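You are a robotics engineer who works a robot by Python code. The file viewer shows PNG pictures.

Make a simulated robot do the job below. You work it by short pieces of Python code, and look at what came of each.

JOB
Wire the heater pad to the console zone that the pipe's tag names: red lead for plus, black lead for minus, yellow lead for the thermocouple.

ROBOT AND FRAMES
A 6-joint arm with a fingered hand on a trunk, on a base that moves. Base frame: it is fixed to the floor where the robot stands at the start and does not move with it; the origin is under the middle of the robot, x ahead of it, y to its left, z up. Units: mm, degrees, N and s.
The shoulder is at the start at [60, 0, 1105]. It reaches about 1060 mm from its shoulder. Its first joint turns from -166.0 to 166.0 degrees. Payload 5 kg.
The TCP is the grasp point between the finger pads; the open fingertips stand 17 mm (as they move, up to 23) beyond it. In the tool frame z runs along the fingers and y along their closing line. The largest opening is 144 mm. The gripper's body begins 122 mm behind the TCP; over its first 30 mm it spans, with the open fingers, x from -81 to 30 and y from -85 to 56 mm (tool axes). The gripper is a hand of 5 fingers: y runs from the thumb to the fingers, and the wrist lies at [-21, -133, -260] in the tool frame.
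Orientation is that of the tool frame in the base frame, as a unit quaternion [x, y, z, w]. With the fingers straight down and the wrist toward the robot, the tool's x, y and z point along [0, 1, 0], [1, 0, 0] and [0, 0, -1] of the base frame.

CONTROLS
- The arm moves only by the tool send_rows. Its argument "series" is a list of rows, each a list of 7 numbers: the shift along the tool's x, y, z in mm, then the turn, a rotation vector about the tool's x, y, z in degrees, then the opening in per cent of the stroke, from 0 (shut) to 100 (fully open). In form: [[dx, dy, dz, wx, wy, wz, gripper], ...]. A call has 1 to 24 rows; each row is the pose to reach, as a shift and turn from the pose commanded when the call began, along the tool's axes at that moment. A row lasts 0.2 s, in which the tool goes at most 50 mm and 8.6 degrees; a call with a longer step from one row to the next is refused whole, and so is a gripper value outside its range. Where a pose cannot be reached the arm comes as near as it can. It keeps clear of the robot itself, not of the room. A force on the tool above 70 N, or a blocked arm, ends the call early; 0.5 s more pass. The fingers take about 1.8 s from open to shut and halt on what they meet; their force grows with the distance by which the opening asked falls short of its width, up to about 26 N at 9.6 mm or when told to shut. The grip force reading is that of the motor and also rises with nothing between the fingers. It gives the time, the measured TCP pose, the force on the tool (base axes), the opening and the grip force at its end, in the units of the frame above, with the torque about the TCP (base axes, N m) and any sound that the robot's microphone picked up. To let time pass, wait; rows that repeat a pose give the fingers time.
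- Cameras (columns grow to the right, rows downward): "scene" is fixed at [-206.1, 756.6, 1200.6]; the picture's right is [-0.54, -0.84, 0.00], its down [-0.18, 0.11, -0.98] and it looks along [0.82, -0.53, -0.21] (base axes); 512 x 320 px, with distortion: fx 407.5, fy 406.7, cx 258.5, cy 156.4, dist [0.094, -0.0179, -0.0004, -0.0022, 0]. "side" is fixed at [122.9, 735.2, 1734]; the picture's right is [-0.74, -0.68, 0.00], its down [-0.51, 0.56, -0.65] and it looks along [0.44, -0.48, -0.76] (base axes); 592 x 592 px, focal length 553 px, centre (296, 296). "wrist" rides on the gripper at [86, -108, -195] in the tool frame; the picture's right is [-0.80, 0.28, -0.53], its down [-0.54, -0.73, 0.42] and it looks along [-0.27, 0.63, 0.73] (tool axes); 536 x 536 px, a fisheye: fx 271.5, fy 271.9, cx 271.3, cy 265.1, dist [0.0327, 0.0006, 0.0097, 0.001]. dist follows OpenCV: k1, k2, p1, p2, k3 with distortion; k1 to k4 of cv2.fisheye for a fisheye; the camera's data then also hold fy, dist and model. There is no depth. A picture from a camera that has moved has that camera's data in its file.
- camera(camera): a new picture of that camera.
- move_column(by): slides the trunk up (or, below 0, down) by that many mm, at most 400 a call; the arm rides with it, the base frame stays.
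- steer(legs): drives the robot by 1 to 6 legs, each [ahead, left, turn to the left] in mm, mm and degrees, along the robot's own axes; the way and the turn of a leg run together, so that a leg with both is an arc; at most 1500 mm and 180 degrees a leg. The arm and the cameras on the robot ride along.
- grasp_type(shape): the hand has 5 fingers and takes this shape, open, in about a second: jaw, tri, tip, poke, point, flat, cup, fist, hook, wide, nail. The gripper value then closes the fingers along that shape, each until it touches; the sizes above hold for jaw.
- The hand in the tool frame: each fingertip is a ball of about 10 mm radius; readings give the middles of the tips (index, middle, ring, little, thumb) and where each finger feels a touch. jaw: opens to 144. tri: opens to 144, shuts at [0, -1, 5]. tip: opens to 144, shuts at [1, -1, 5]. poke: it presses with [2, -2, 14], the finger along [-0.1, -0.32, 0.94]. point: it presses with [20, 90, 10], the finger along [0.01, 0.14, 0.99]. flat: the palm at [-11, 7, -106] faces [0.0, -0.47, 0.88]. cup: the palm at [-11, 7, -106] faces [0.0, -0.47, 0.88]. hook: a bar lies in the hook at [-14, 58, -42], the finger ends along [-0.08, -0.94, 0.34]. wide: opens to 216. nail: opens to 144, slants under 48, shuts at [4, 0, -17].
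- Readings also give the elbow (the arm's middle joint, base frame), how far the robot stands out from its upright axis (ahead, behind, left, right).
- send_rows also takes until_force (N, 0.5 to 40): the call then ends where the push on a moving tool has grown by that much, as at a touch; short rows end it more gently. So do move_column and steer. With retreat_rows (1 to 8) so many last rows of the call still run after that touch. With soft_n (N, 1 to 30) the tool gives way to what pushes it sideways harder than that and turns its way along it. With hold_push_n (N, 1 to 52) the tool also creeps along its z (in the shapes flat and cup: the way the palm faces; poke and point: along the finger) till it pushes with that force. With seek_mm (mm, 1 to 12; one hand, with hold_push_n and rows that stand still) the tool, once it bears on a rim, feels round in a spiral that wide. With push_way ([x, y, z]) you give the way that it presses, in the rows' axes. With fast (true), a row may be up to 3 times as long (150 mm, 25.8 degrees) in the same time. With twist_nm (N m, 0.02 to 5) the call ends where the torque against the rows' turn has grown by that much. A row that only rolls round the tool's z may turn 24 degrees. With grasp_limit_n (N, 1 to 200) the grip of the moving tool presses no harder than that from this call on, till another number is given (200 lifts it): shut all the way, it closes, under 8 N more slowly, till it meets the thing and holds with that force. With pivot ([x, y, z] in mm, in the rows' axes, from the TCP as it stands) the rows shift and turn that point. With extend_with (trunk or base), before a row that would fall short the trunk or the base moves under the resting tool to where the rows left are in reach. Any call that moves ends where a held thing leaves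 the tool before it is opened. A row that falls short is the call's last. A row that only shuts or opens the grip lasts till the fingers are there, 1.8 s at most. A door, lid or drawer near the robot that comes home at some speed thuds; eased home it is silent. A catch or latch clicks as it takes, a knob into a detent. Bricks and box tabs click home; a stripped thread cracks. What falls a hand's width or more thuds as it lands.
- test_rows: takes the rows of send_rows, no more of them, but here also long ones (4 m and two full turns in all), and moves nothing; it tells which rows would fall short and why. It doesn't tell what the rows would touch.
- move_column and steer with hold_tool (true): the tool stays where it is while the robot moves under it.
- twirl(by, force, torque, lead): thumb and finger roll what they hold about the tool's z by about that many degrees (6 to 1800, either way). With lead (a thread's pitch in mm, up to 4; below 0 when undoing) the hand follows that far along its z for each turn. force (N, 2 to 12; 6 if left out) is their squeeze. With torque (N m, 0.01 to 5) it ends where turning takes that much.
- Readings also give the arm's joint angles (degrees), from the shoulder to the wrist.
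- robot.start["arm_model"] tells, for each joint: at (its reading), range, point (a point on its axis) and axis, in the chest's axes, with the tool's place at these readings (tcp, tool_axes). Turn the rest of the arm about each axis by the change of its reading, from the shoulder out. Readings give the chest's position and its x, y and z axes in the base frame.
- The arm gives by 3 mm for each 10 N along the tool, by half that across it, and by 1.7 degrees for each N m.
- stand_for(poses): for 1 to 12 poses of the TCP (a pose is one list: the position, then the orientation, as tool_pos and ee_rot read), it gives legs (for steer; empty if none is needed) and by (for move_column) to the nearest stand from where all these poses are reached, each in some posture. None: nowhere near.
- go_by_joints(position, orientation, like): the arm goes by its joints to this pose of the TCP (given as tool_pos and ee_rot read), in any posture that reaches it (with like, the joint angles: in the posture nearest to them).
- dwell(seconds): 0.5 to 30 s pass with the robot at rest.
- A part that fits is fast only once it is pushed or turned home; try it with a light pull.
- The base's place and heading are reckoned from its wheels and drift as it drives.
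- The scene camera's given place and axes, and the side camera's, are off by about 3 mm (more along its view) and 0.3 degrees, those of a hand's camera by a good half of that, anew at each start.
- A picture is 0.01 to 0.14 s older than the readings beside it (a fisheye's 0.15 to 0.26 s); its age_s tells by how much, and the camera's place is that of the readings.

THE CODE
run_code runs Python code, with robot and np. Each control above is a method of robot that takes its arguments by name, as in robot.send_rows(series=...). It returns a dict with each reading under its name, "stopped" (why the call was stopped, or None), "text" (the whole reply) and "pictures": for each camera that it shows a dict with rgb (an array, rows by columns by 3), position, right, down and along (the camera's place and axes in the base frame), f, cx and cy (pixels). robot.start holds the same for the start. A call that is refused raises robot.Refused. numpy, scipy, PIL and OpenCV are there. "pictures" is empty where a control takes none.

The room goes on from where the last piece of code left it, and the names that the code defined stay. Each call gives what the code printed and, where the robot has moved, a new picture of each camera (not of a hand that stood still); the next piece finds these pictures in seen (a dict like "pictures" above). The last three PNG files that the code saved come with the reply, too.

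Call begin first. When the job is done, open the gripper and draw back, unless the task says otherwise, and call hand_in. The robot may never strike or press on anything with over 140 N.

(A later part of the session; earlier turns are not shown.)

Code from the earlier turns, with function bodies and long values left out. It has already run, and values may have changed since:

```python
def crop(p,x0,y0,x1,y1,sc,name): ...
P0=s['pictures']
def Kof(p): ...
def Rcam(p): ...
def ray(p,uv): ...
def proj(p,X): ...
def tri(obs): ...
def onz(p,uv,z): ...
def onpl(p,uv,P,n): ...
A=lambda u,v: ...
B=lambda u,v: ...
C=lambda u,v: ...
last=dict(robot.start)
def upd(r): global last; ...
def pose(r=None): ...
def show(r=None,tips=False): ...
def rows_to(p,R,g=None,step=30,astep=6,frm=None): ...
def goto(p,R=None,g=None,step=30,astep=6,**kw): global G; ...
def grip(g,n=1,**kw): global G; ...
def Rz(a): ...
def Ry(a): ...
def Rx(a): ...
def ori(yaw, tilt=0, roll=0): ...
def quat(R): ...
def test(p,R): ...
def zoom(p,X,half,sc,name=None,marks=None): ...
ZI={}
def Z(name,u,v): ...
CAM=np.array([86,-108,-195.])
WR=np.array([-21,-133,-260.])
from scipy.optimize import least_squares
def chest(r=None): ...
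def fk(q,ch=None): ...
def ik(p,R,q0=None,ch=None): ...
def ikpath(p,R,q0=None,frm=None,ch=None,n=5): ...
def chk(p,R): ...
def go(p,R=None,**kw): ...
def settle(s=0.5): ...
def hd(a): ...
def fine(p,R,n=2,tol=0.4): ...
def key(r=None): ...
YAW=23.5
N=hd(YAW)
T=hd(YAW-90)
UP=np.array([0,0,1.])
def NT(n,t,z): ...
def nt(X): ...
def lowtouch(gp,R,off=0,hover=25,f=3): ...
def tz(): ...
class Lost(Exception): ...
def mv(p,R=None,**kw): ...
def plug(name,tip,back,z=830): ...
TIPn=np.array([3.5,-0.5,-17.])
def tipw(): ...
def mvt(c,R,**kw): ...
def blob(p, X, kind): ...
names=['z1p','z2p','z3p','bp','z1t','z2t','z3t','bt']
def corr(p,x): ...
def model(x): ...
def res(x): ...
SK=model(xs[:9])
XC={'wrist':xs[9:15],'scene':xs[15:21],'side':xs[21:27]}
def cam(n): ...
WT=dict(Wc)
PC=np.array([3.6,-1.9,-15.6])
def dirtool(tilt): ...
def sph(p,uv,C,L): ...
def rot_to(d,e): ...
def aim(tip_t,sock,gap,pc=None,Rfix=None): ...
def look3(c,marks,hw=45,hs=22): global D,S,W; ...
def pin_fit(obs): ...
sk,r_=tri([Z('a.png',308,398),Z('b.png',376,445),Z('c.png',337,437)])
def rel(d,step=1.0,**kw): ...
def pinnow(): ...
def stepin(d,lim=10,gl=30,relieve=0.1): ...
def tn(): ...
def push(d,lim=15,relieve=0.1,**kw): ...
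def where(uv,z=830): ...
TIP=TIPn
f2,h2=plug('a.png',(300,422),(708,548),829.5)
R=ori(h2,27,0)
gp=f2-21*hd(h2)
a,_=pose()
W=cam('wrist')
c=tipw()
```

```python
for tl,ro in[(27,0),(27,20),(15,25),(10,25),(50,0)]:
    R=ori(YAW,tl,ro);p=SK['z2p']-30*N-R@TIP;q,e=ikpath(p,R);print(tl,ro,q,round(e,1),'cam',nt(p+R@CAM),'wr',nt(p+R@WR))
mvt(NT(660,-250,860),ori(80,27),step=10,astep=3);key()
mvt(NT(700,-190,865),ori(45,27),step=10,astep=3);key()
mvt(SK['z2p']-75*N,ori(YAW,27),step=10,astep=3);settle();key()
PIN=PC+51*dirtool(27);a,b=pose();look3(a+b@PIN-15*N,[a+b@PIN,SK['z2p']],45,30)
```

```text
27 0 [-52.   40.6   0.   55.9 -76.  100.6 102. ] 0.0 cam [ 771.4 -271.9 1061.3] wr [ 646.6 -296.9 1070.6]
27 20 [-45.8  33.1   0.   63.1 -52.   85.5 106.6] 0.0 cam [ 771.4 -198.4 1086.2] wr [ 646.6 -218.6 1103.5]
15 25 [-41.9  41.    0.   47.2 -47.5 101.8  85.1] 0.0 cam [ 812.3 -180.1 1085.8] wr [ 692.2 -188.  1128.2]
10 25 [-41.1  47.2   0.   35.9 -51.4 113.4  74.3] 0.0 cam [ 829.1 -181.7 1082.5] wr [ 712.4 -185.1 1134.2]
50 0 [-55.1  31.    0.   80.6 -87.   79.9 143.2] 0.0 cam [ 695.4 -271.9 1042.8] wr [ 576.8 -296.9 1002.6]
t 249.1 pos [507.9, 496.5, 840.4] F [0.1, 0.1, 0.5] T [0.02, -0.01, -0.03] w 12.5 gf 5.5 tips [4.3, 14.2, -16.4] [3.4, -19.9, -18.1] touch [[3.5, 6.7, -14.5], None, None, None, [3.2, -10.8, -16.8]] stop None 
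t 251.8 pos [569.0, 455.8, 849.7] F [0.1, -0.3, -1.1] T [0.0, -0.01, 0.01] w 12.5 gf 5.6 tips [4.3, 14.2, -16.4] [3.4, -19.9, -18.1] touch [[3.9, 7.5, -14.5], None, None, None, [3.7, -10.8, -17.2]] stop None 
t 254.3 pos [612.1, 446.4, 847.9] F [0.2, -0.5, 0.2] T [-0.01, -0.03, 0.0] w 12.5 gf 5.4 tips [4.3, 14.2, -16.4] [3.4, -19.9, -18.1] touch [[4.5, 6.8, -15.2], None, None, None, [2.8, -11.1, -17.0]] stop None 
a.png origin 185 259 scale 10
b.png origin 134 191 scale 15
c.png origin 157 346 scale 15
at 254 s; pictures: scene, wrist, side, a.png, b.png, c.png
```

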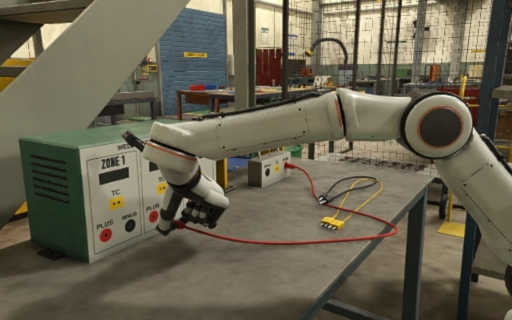

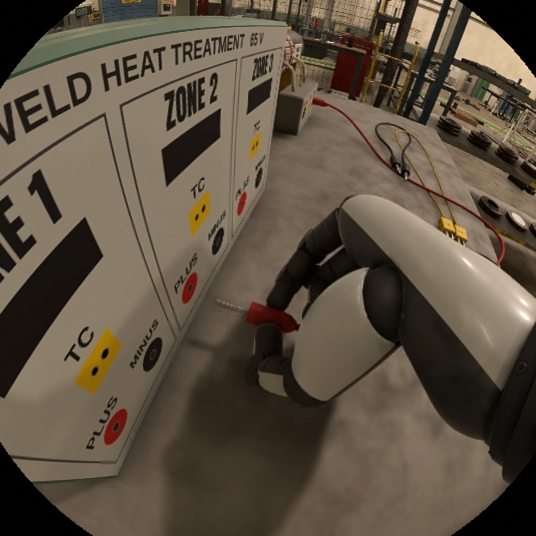

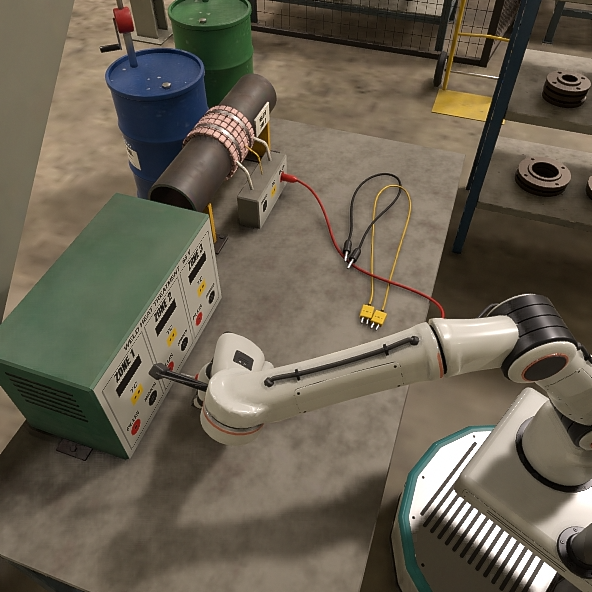

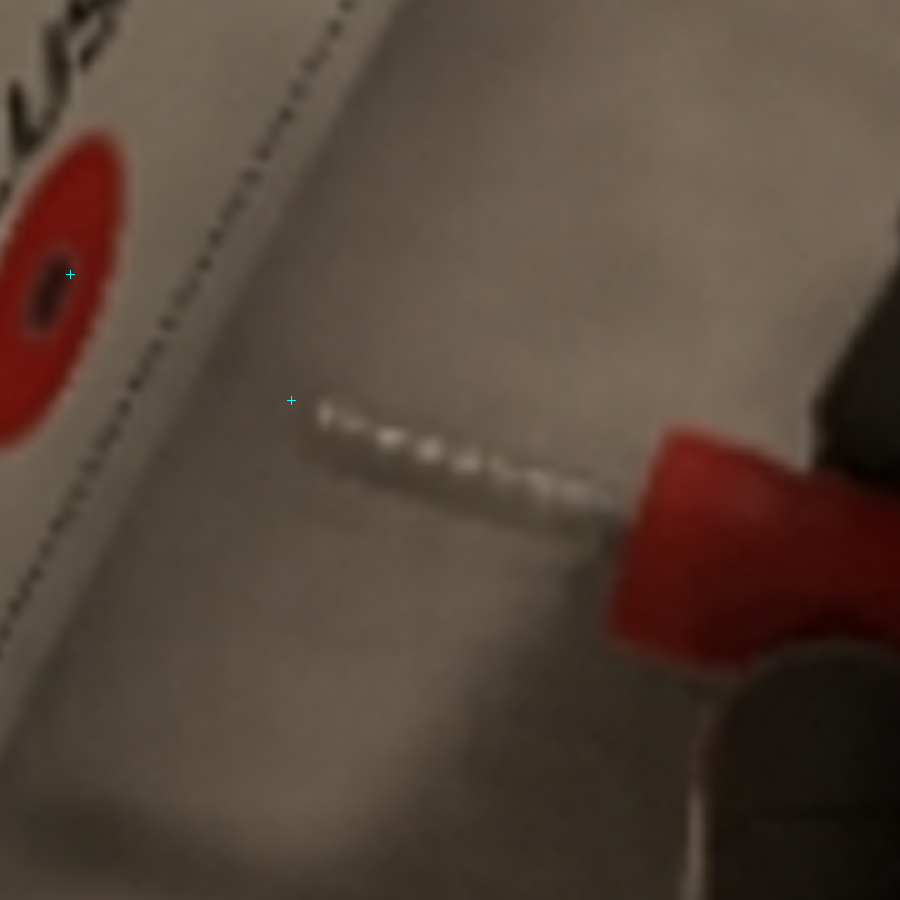

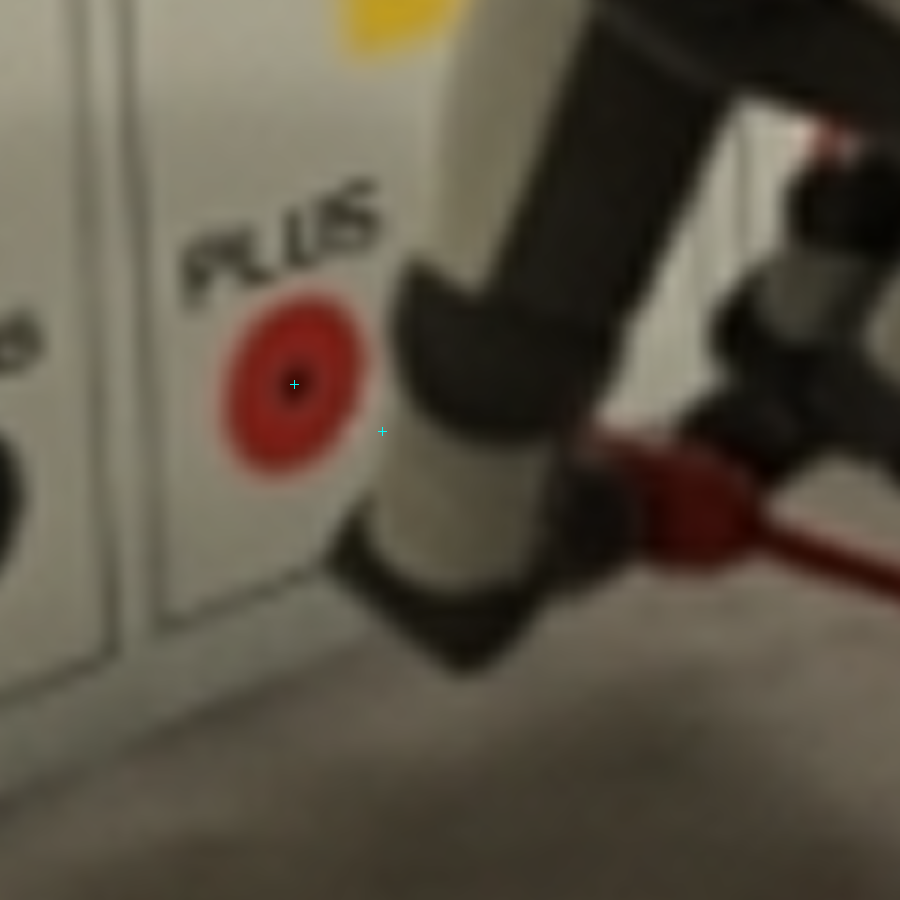

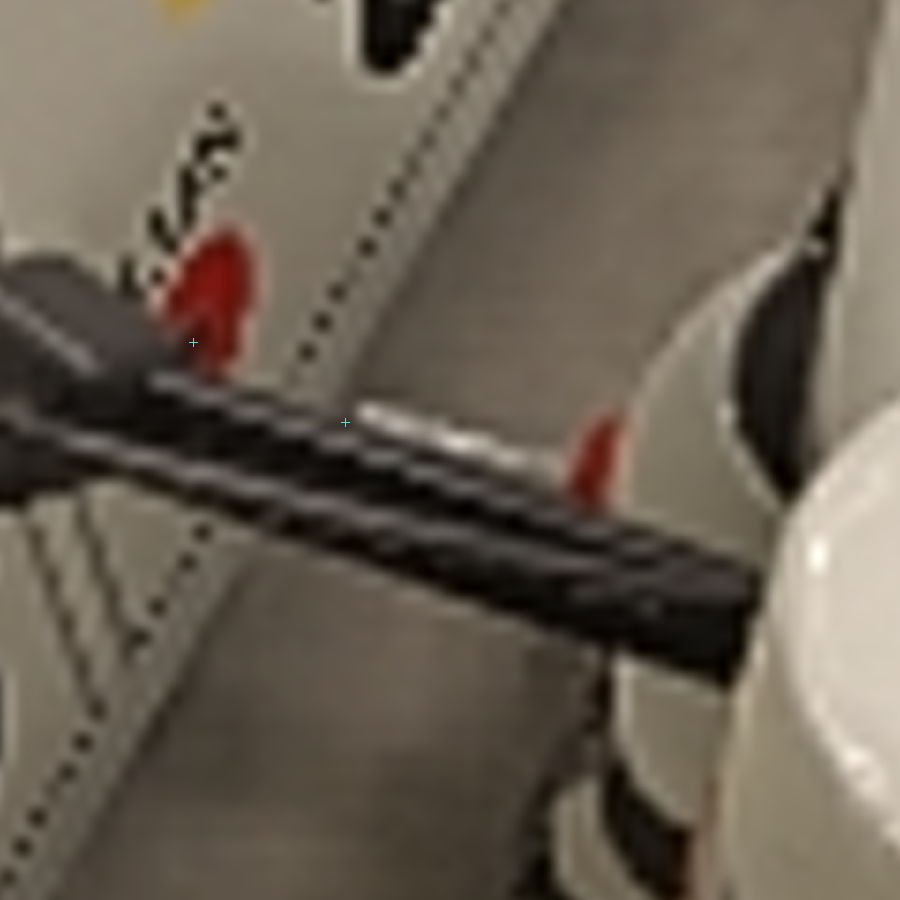

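```python
mvt(SK['z2p']-75*N,ori(50,27),step=10,astep=3);settle();key()
a,b=pose();look3(a+b@(PIN-20*dirtool(27)),[a+b@PIN,a+b@PC],45,30)
```

```text
t 257.1 pos [611.0, 444.9, 849.0] F [0.0, 0.2, 0.0] T [-0.02, 0.0, 0.0] w 12.4 gf 5.7 tips [4.7, 14.9, -16.6] [3.4, -19.9, -18.1] touch [[3.7, 7.1, -15.4], None, None, None, [3.5, -10.6, -16.0]] stop None 
a.png origin 190 258 scale 10
b.png origin 133 192 scale 15
c.png origin 159 352 scale 15
at 257 s; pictures: scene, wrist, side, a.png, b.png, c.png
```

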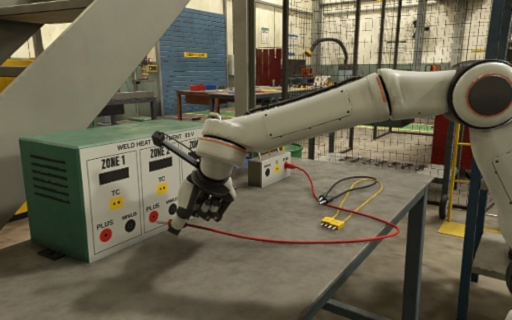

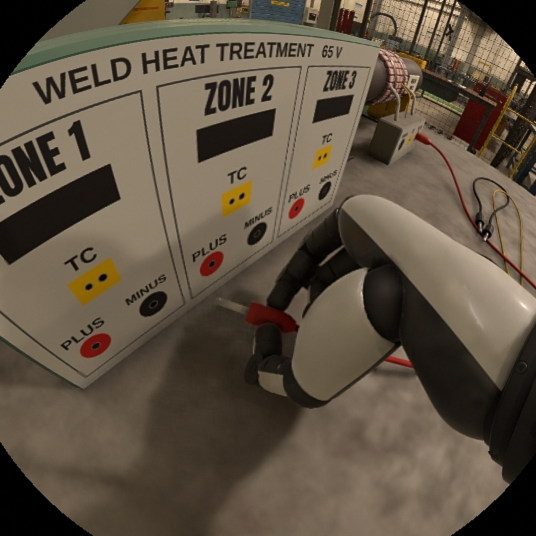

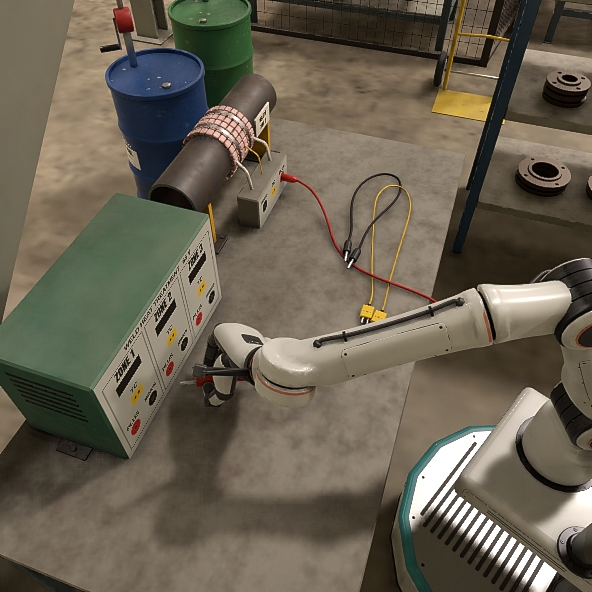

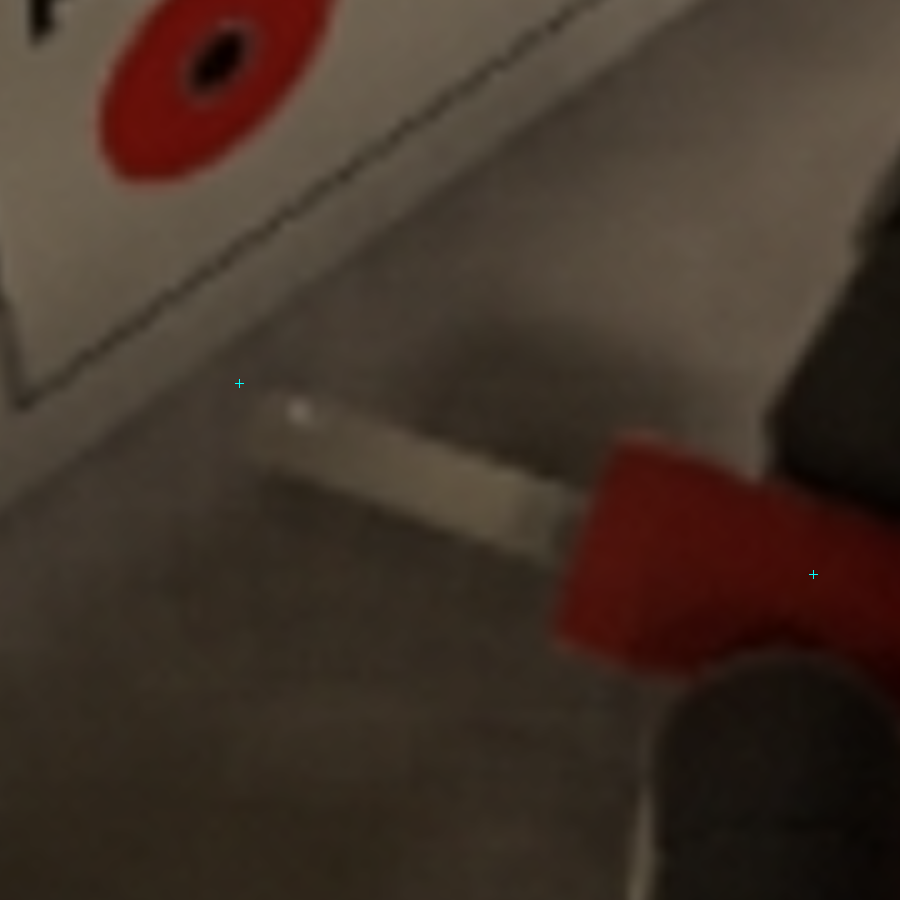

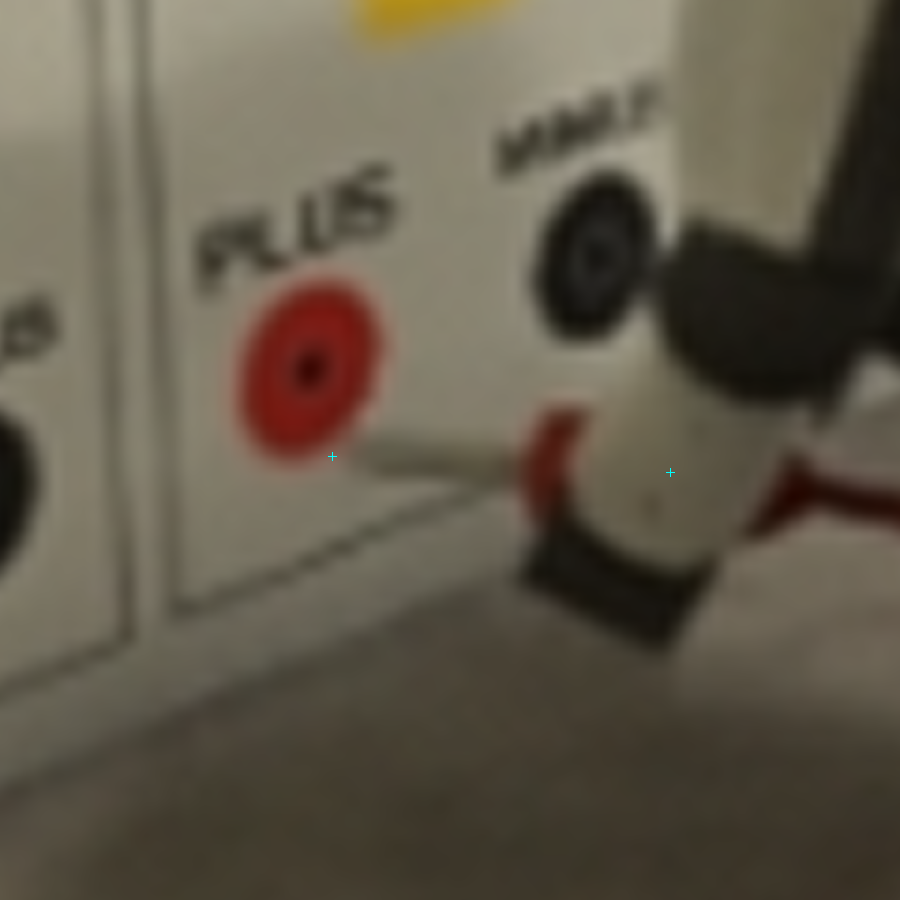

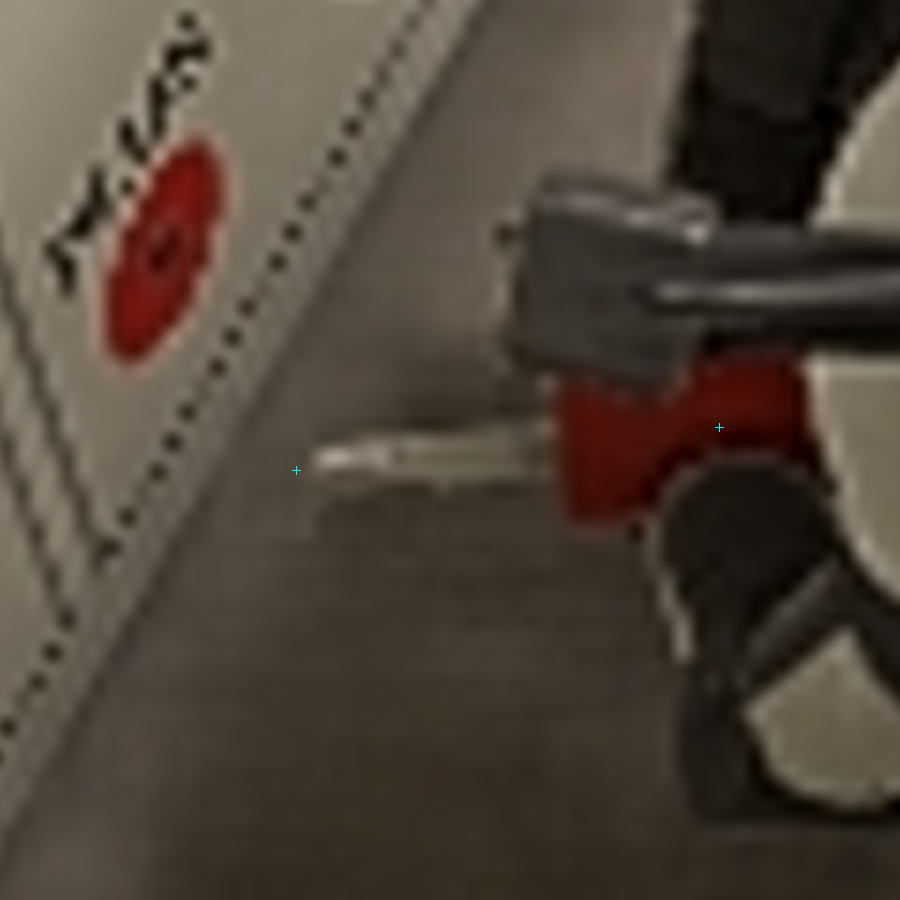

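```python
def locate(Wp,verbose=True,extra=[]):
    obs=list(extra)
    for nme in names:
        bb=blob(Wp,SK[nme],nme[-1])
        if bb and ((600<bb[1]<690) if nme[-1]=='p' else (750<bb[1]<830)): obs.append((nme,proj(Wp,bb[0])))
    def f(x):
        q=corr(Wp,x);o=[]
        for nme,uv in obs: o+=list((proj(q,SK[nme])-np.array(uv))/0.25)
        return np.r_[o,x[:3]/1.2,x[3:]/0.15]
    s=least_squares(f,np.zeros(6),loss='soft_l1');q=corr(Wp,s.x)
    Rw=Rcam(q)@Rcam(WT).T;pw=q['position']-Rw@WT['position']
    q['true']=(pw,Rw)
    if verbose: print('used',[o[0] for o in obs],'res',s.fun[:2*len(obs)]*.25,'hand offset nt',nt(pw+Rw@PC-Wp['pose'][0]-Wp['pose'][1]@PC))
    return q
def relocate(name='a.png',extra=[]):
    q=locate(ZI[name][0],extra=extra);ZI[name]=(q,)+ZI[name][1:];return q
def pin_fit(obs,ps=None):
    def f(x):
        d=np.cos(np.radians(x[3]))*hd(x[4])+np.sin(np.radians(x[3]))*UP;o=[]
        for nme,u,v,s_ in obs:
            p,uv=Z(nme,u,v);o+=list(proj(p,x[:3]-s_*d)-uv)
        return np.array(o)
    a,b=ps or pose();d0=b@(PIN-PC)
    s=least_squares(f,np.r_[a+b@PIN,0,np.degrees(np.arctan2(d0[1],d0[0]))]);x=s.x
    d=np.cos(np.radians(x[3]))*hd(x[4])+np.sin(np.radians(x[3]))*UP
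    print('tip nt',nt(x[:3]),'pitch',x[3].round(1),'yaw',x[4].round(1),'res',s.fun)
    tt=b.T@(x[:3]-a);dt=b.T@d;print('tool tip',tt,'axis at 49',tt-49*dt)
    return tt,dt
q=relocate()
tt,dt=pin_fit([('a.png',248,418,0),('a.png',583,530,29.5),('b.png',345,452,0),('b.png',805,490,71),('c.png',305,466,0),('c.png',560,448,29.5)],q['true'])
```

```text
used ['z1p', 'z2p', 'z3p', 'z1t', 'z2t', 'z3t'] res [ 0.   0.   0.   0.1  0.1 -0.1  0.  -0.2 -0.2  0.3  0.  -0.1] hand offset nt [-1.7 -0.9  0.3]
tip nt [ 776.9 -187.3  866.1] pitch 2.4 yaw 50.3 res [ 0.2 -0.3 -0.2  0.1 -0.3 -0.   0.5 -0.1  0.3  0.4 -0.3  0.1]
tool tip [48.9 -1.8  6.4] axis at 49 [  4.5  -1.2 -14.3]
at 257 s; pictures: none, as the robot has not moved
```

```python
PIN=tt;PCc=tt-49*dt
def aimR(roll,tilt=27):
    R0=ori(YAW,tilt,roll);return rot_to(R0@(PIN-PCc),N)@R0
R=aimR(12);sk=SK['z2p']
p=sk-10*N-R@PIN
mv(p-15*N,R,step=8,astep=3);mv(p,R,step=4);settle();key()
def lookw(sk,hw=40):
    a,b=pose();c=a+b@PIN
    look3(c-10*N,[],hw,25);q=locate(W);pw,Rw=q['true']
    zoom(q,c-10*N,hw,900//(2*hw),'a.png',[pw+Rw@PIN,sk])
    print('pin true nt',nt(pw+Rw@PIN),'socket',nt(sk));return q
q=lookw(sk)
```

```text
t 261.2 pos [623.5, 454.6, 850.4] F [-0.6, -0.1, -0.3] T [0.0, 0.03, -0.01] w 12.1 gf 5.7 tips [4.8, 15.0, -16.6] [4.5, -20.4, -17.6] touch [[4.3, 7.0, -15.3], None, None, None, [3.1, -10.0, -16.0]] stop None 
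a.png origin 183 261 scale 11
b.png origin 133 193 scale 18
c.png origin 153 347 scale 18
used ['z1p', 'z2p', 'z1t', 'z3t'] res [ 0.  -0.  -0.   0.2 -0.  -0.1  0.  -0.1] hand offset nt [-2.6  1.  -0.3]
a.png origin 182 263 scale 11
pin true nt [ 797.5 -165.2  864.9] socket [ 808.7 -164.4  865.2]
at 261 s; pictures: scene, wrist, side, b.png, c.png, a.png
```

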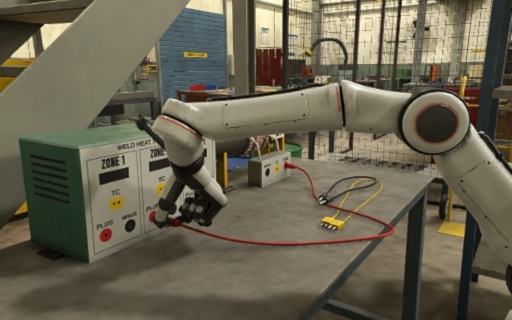

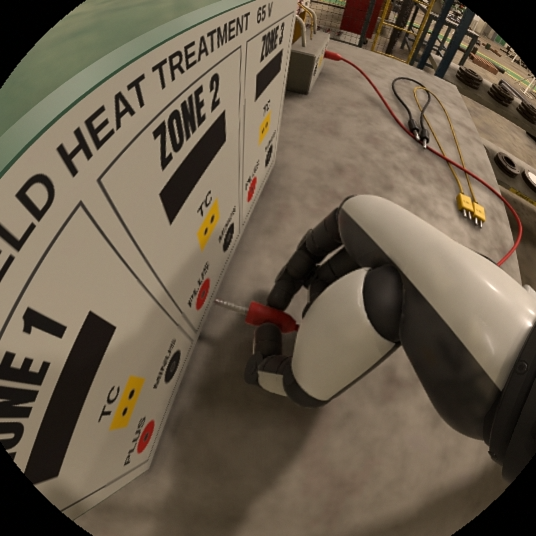

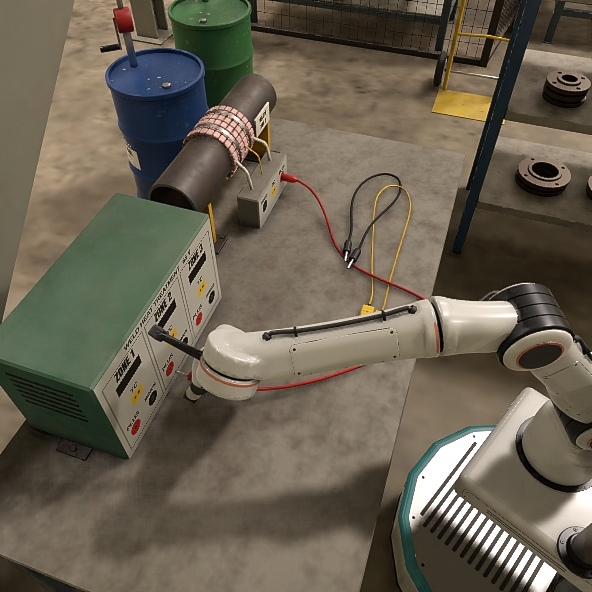

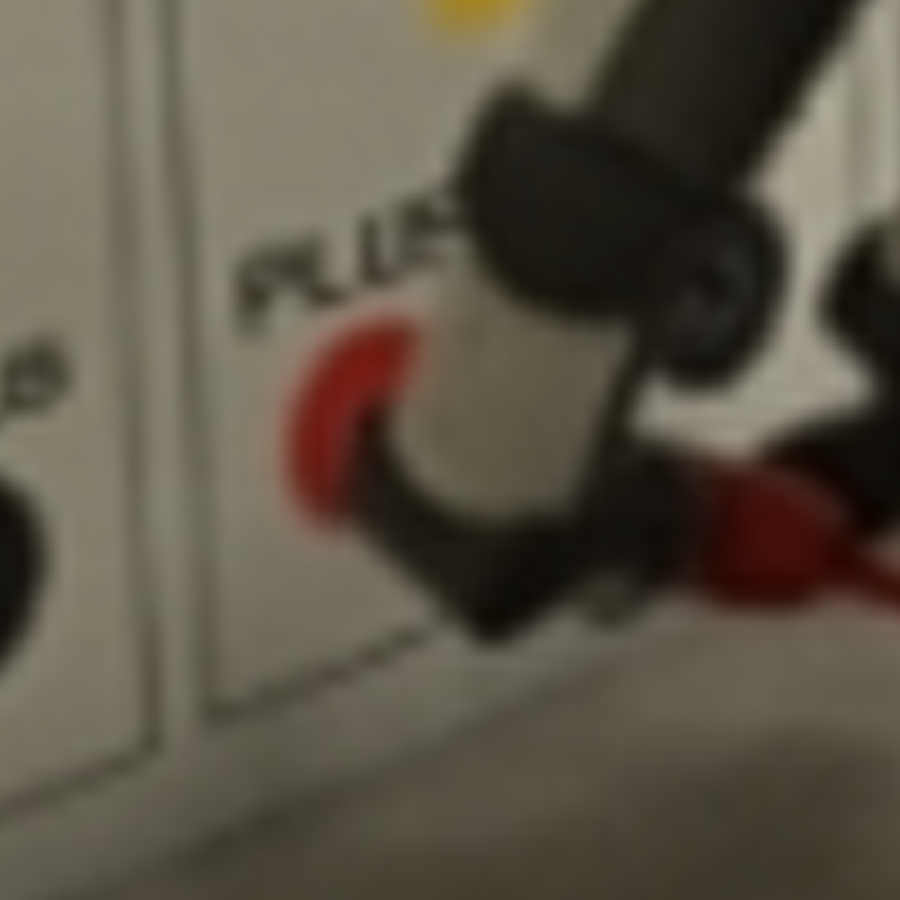

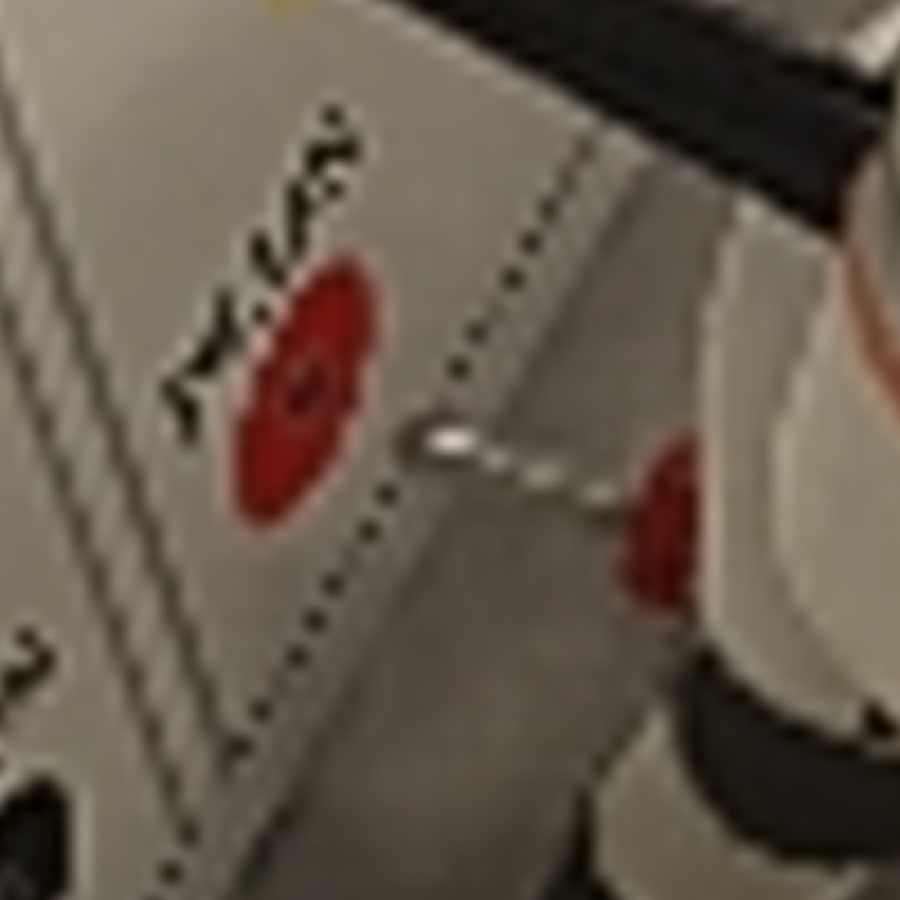

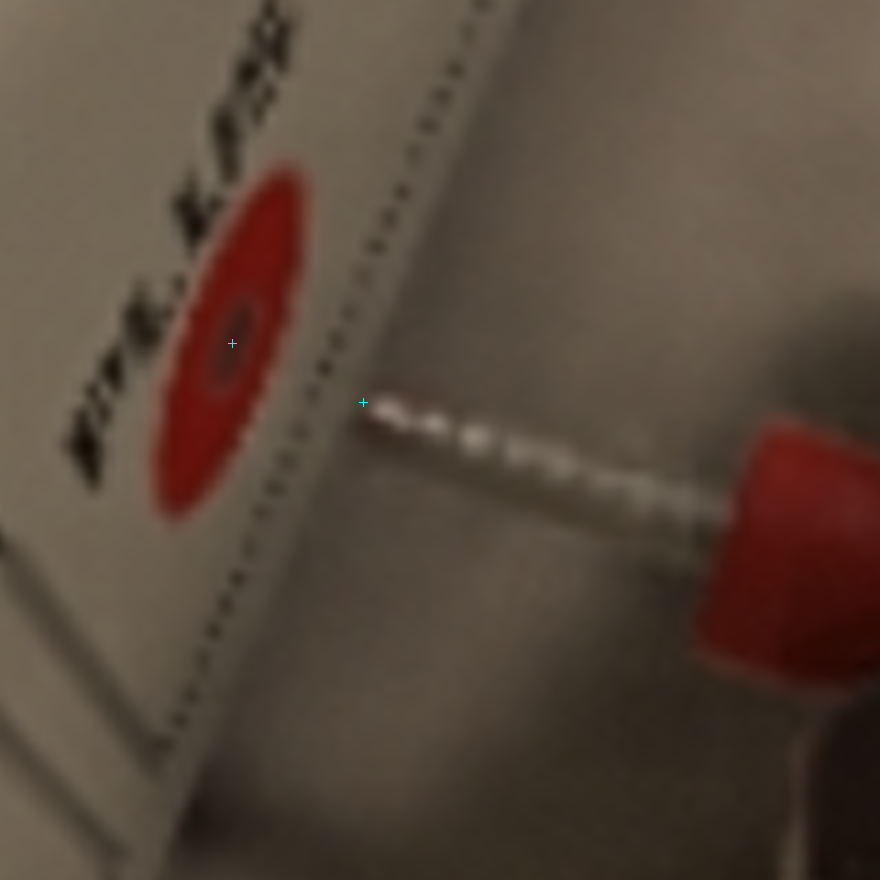

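```python
rel(6*N+1.5*T+0.3*UP,step=1.5);pinnow()
rel(13*N,step=0.7,until_force=2.5);pinnow();key()
q=lookw(sk)
```

```text
pin nt [ 805.9 -163.6  865. ] F nt [ 0.  -0.5 -0.7] gf 5.4 w 12.1 []
pin nt [ 818.1 -163.6  864. ] F nt [ 0.1 -0.5 -0.8] gf 5.3 w 12.1 []
t 266.7 pos [641.1, 459.2, 849.2] F [-0.1, 0.5, -0.8] T [-0.01, -0.03, 0.01] w 12.1 gf 5.3 tips [4.8, 15.0, -16.6] [4.5, -20.4, -17.6] touch [[4.2, 7.5, -15.1], None, None, None, [2.7, -10.9, -15.7]] stop None 
a.png origin 186 261 scale 11
b.png origin 129 192 scale 18
c.png origin 145 343 scale 18
used [] res [] hand offset nt [-0.1 -1.8  0.7]
a.png origin 186 261 scale 11
pin true nt [ 817.9 -165.3  864.6] socket [ 808.7 -164.4  865.2]
at 267 s; pictures: scene, wrist, side, b.png, c.png, a.png
```

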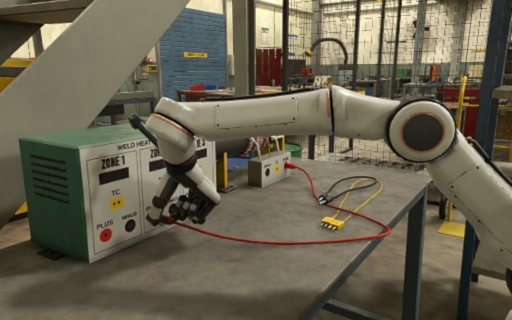

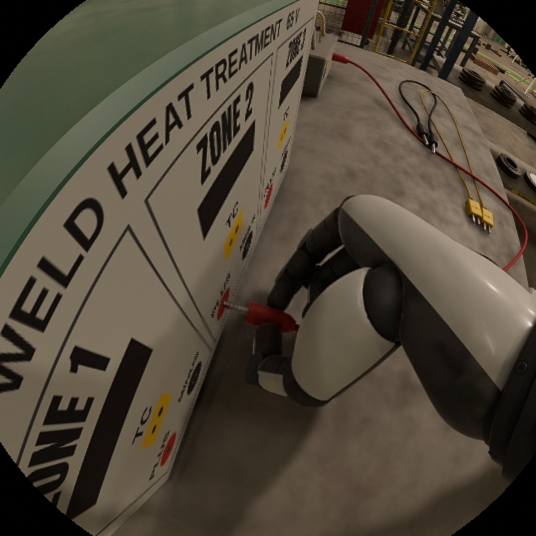

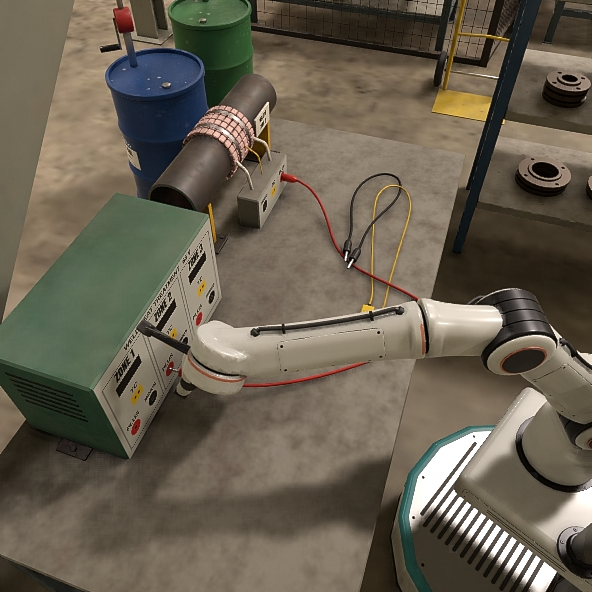

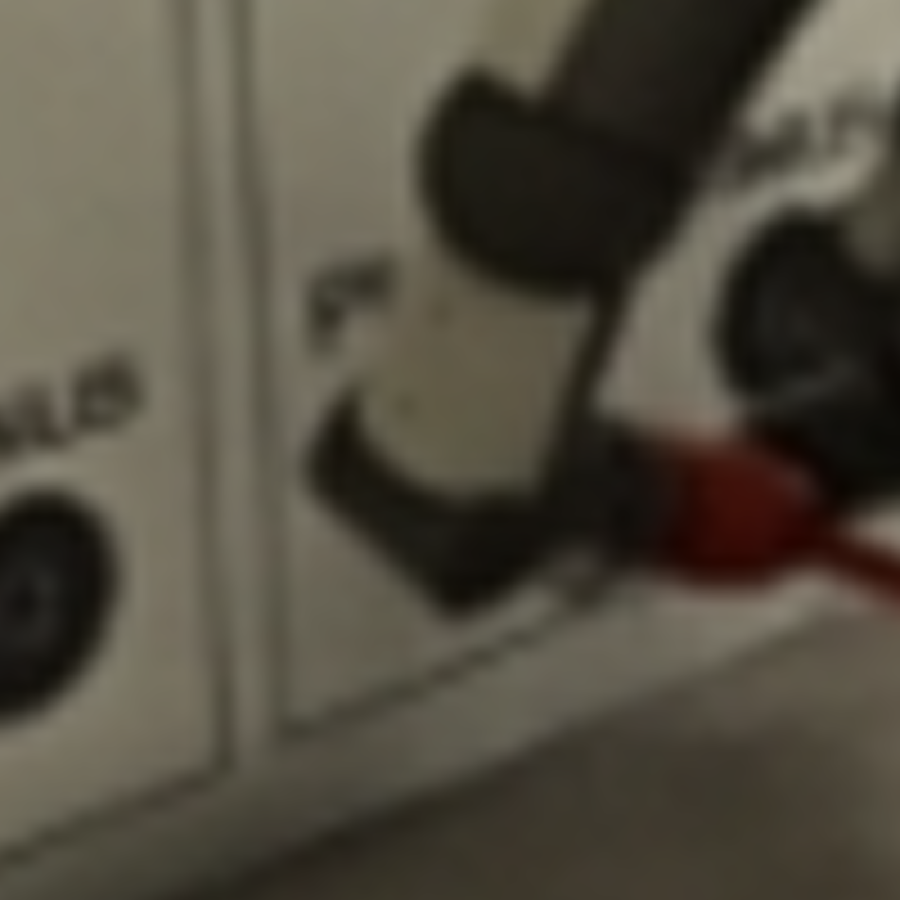

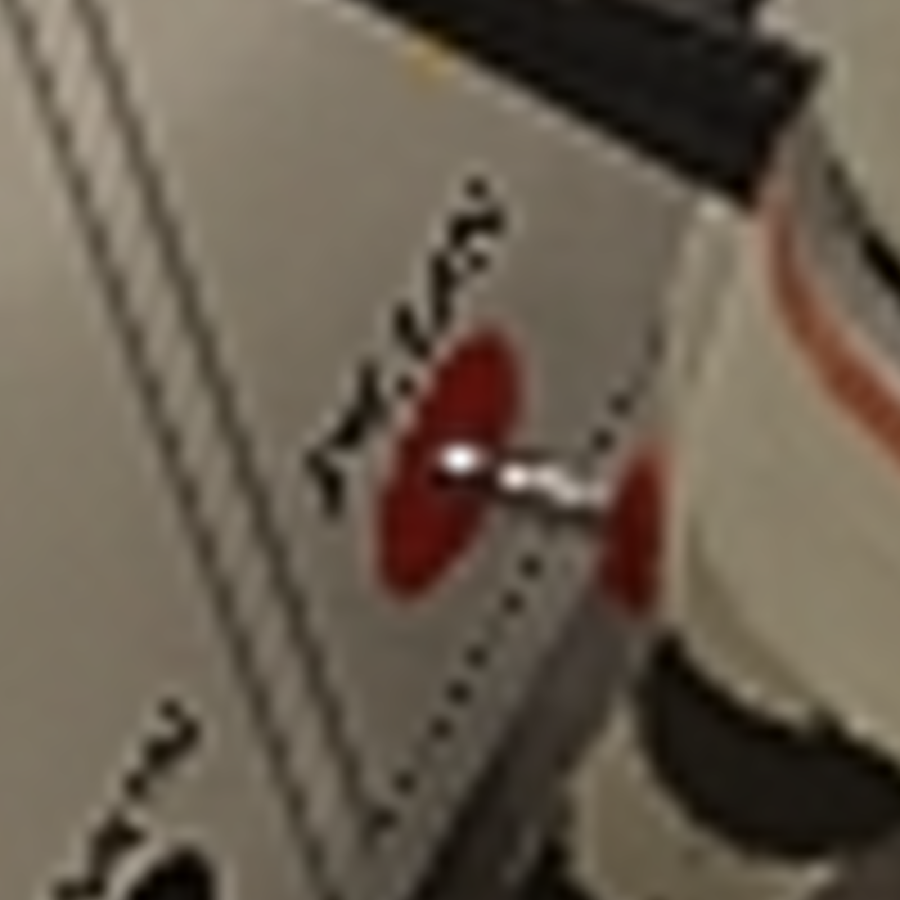

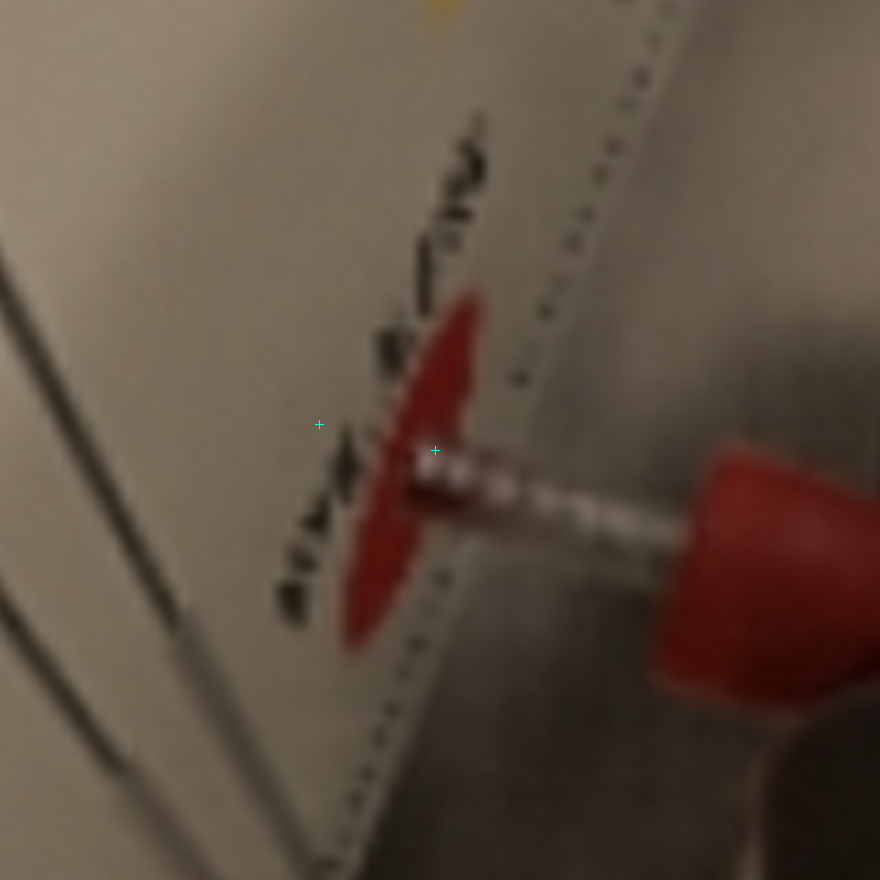

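```python
def push_seq(nsteps,d=2.5,fmax=24,gl=22,slip=3.5,nmax=None):
    for i in range(nsteps):
        push(d,lim=12,grasp_limit_n=gl)
        ft=last['fingertips']
        if 'snap' in last['text'] or 'click' in last['text']: print('SNAP');return True
        if last['stopped'] or np.array(last['wrist_force'])@N<-fmax or abs(ft[0][0]-ft[4][0])>slip or (nmax and tipw()@N>nmax): break
    return False
push_seq(8,nmax=780)
look3(sk-20*N,[sk]);
```

```text
pinch nt [ 769.7 -161.7  866.9] F [-1.1  1.  -0.7] Tq [  2.  45. -60.] gf 9.6 w 11.2 [3.7, 14.8, -15.2] [3.7, -19.0, -17.7] [] None
pinch nt [ 770.7 -162.4  868.2] F [-2.6  0.8 -0.3] Tq [ 12.  49. -50.] gf 22.2 w 10.7 [4.1, 14.0, -14.9] [3.7, -19.0, -17.7] [] None
pinch nt [ 772.2 -163.2  866.5] F [-6.9  0.7  0.3] Tq [ 28. 110. -50.] gf 21.5 w 10.6 [4.3, 15.0, -15.8] [2.9, -18.0, -18.1] [] None
pinch nt [ 775.2 -161.4  867.8] F [-6.7  0.8  0.2] Tq [ -4.  85. -30.] gf 22.5 w 10.6 [4.8, 14.3, -15.6] [2.4, -17.9, -18.4] [] None
pinch nt [ 777.7 -162.1  868. ] F [-7.5 -0.5 -0.7] Tq [  9.  80. -60.] gf 22.1 w 10.6 [4.8, 14.3, -15.6] [2.8, -19.1, -18.1] [] None
pinch nt [ 779.  -162.4  868. ] F [-10.8   0.3   0.1] Tq [  11.  125. -110.] gf 22.2 w 10.5 [4.5, 15.1, -16.4] [2.8, -19.1, -18.1] [] None
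pinch nt [ 780.7 -163.7  868.6] F [-13.6   0.3   1.2] Tq [  -9.  171. -130.] gf 22.5 w 11.1 [4.3, 13.7, -15.8] [2.4, -17.9, -17.6] [] None
a.png origin 217 269 scale 10
b.png origin 137 196 scale 20
c.png origin 157 349 scale 20
at 273 s; pictures: scene, wrist, side, a.png, b.png, c.png
```

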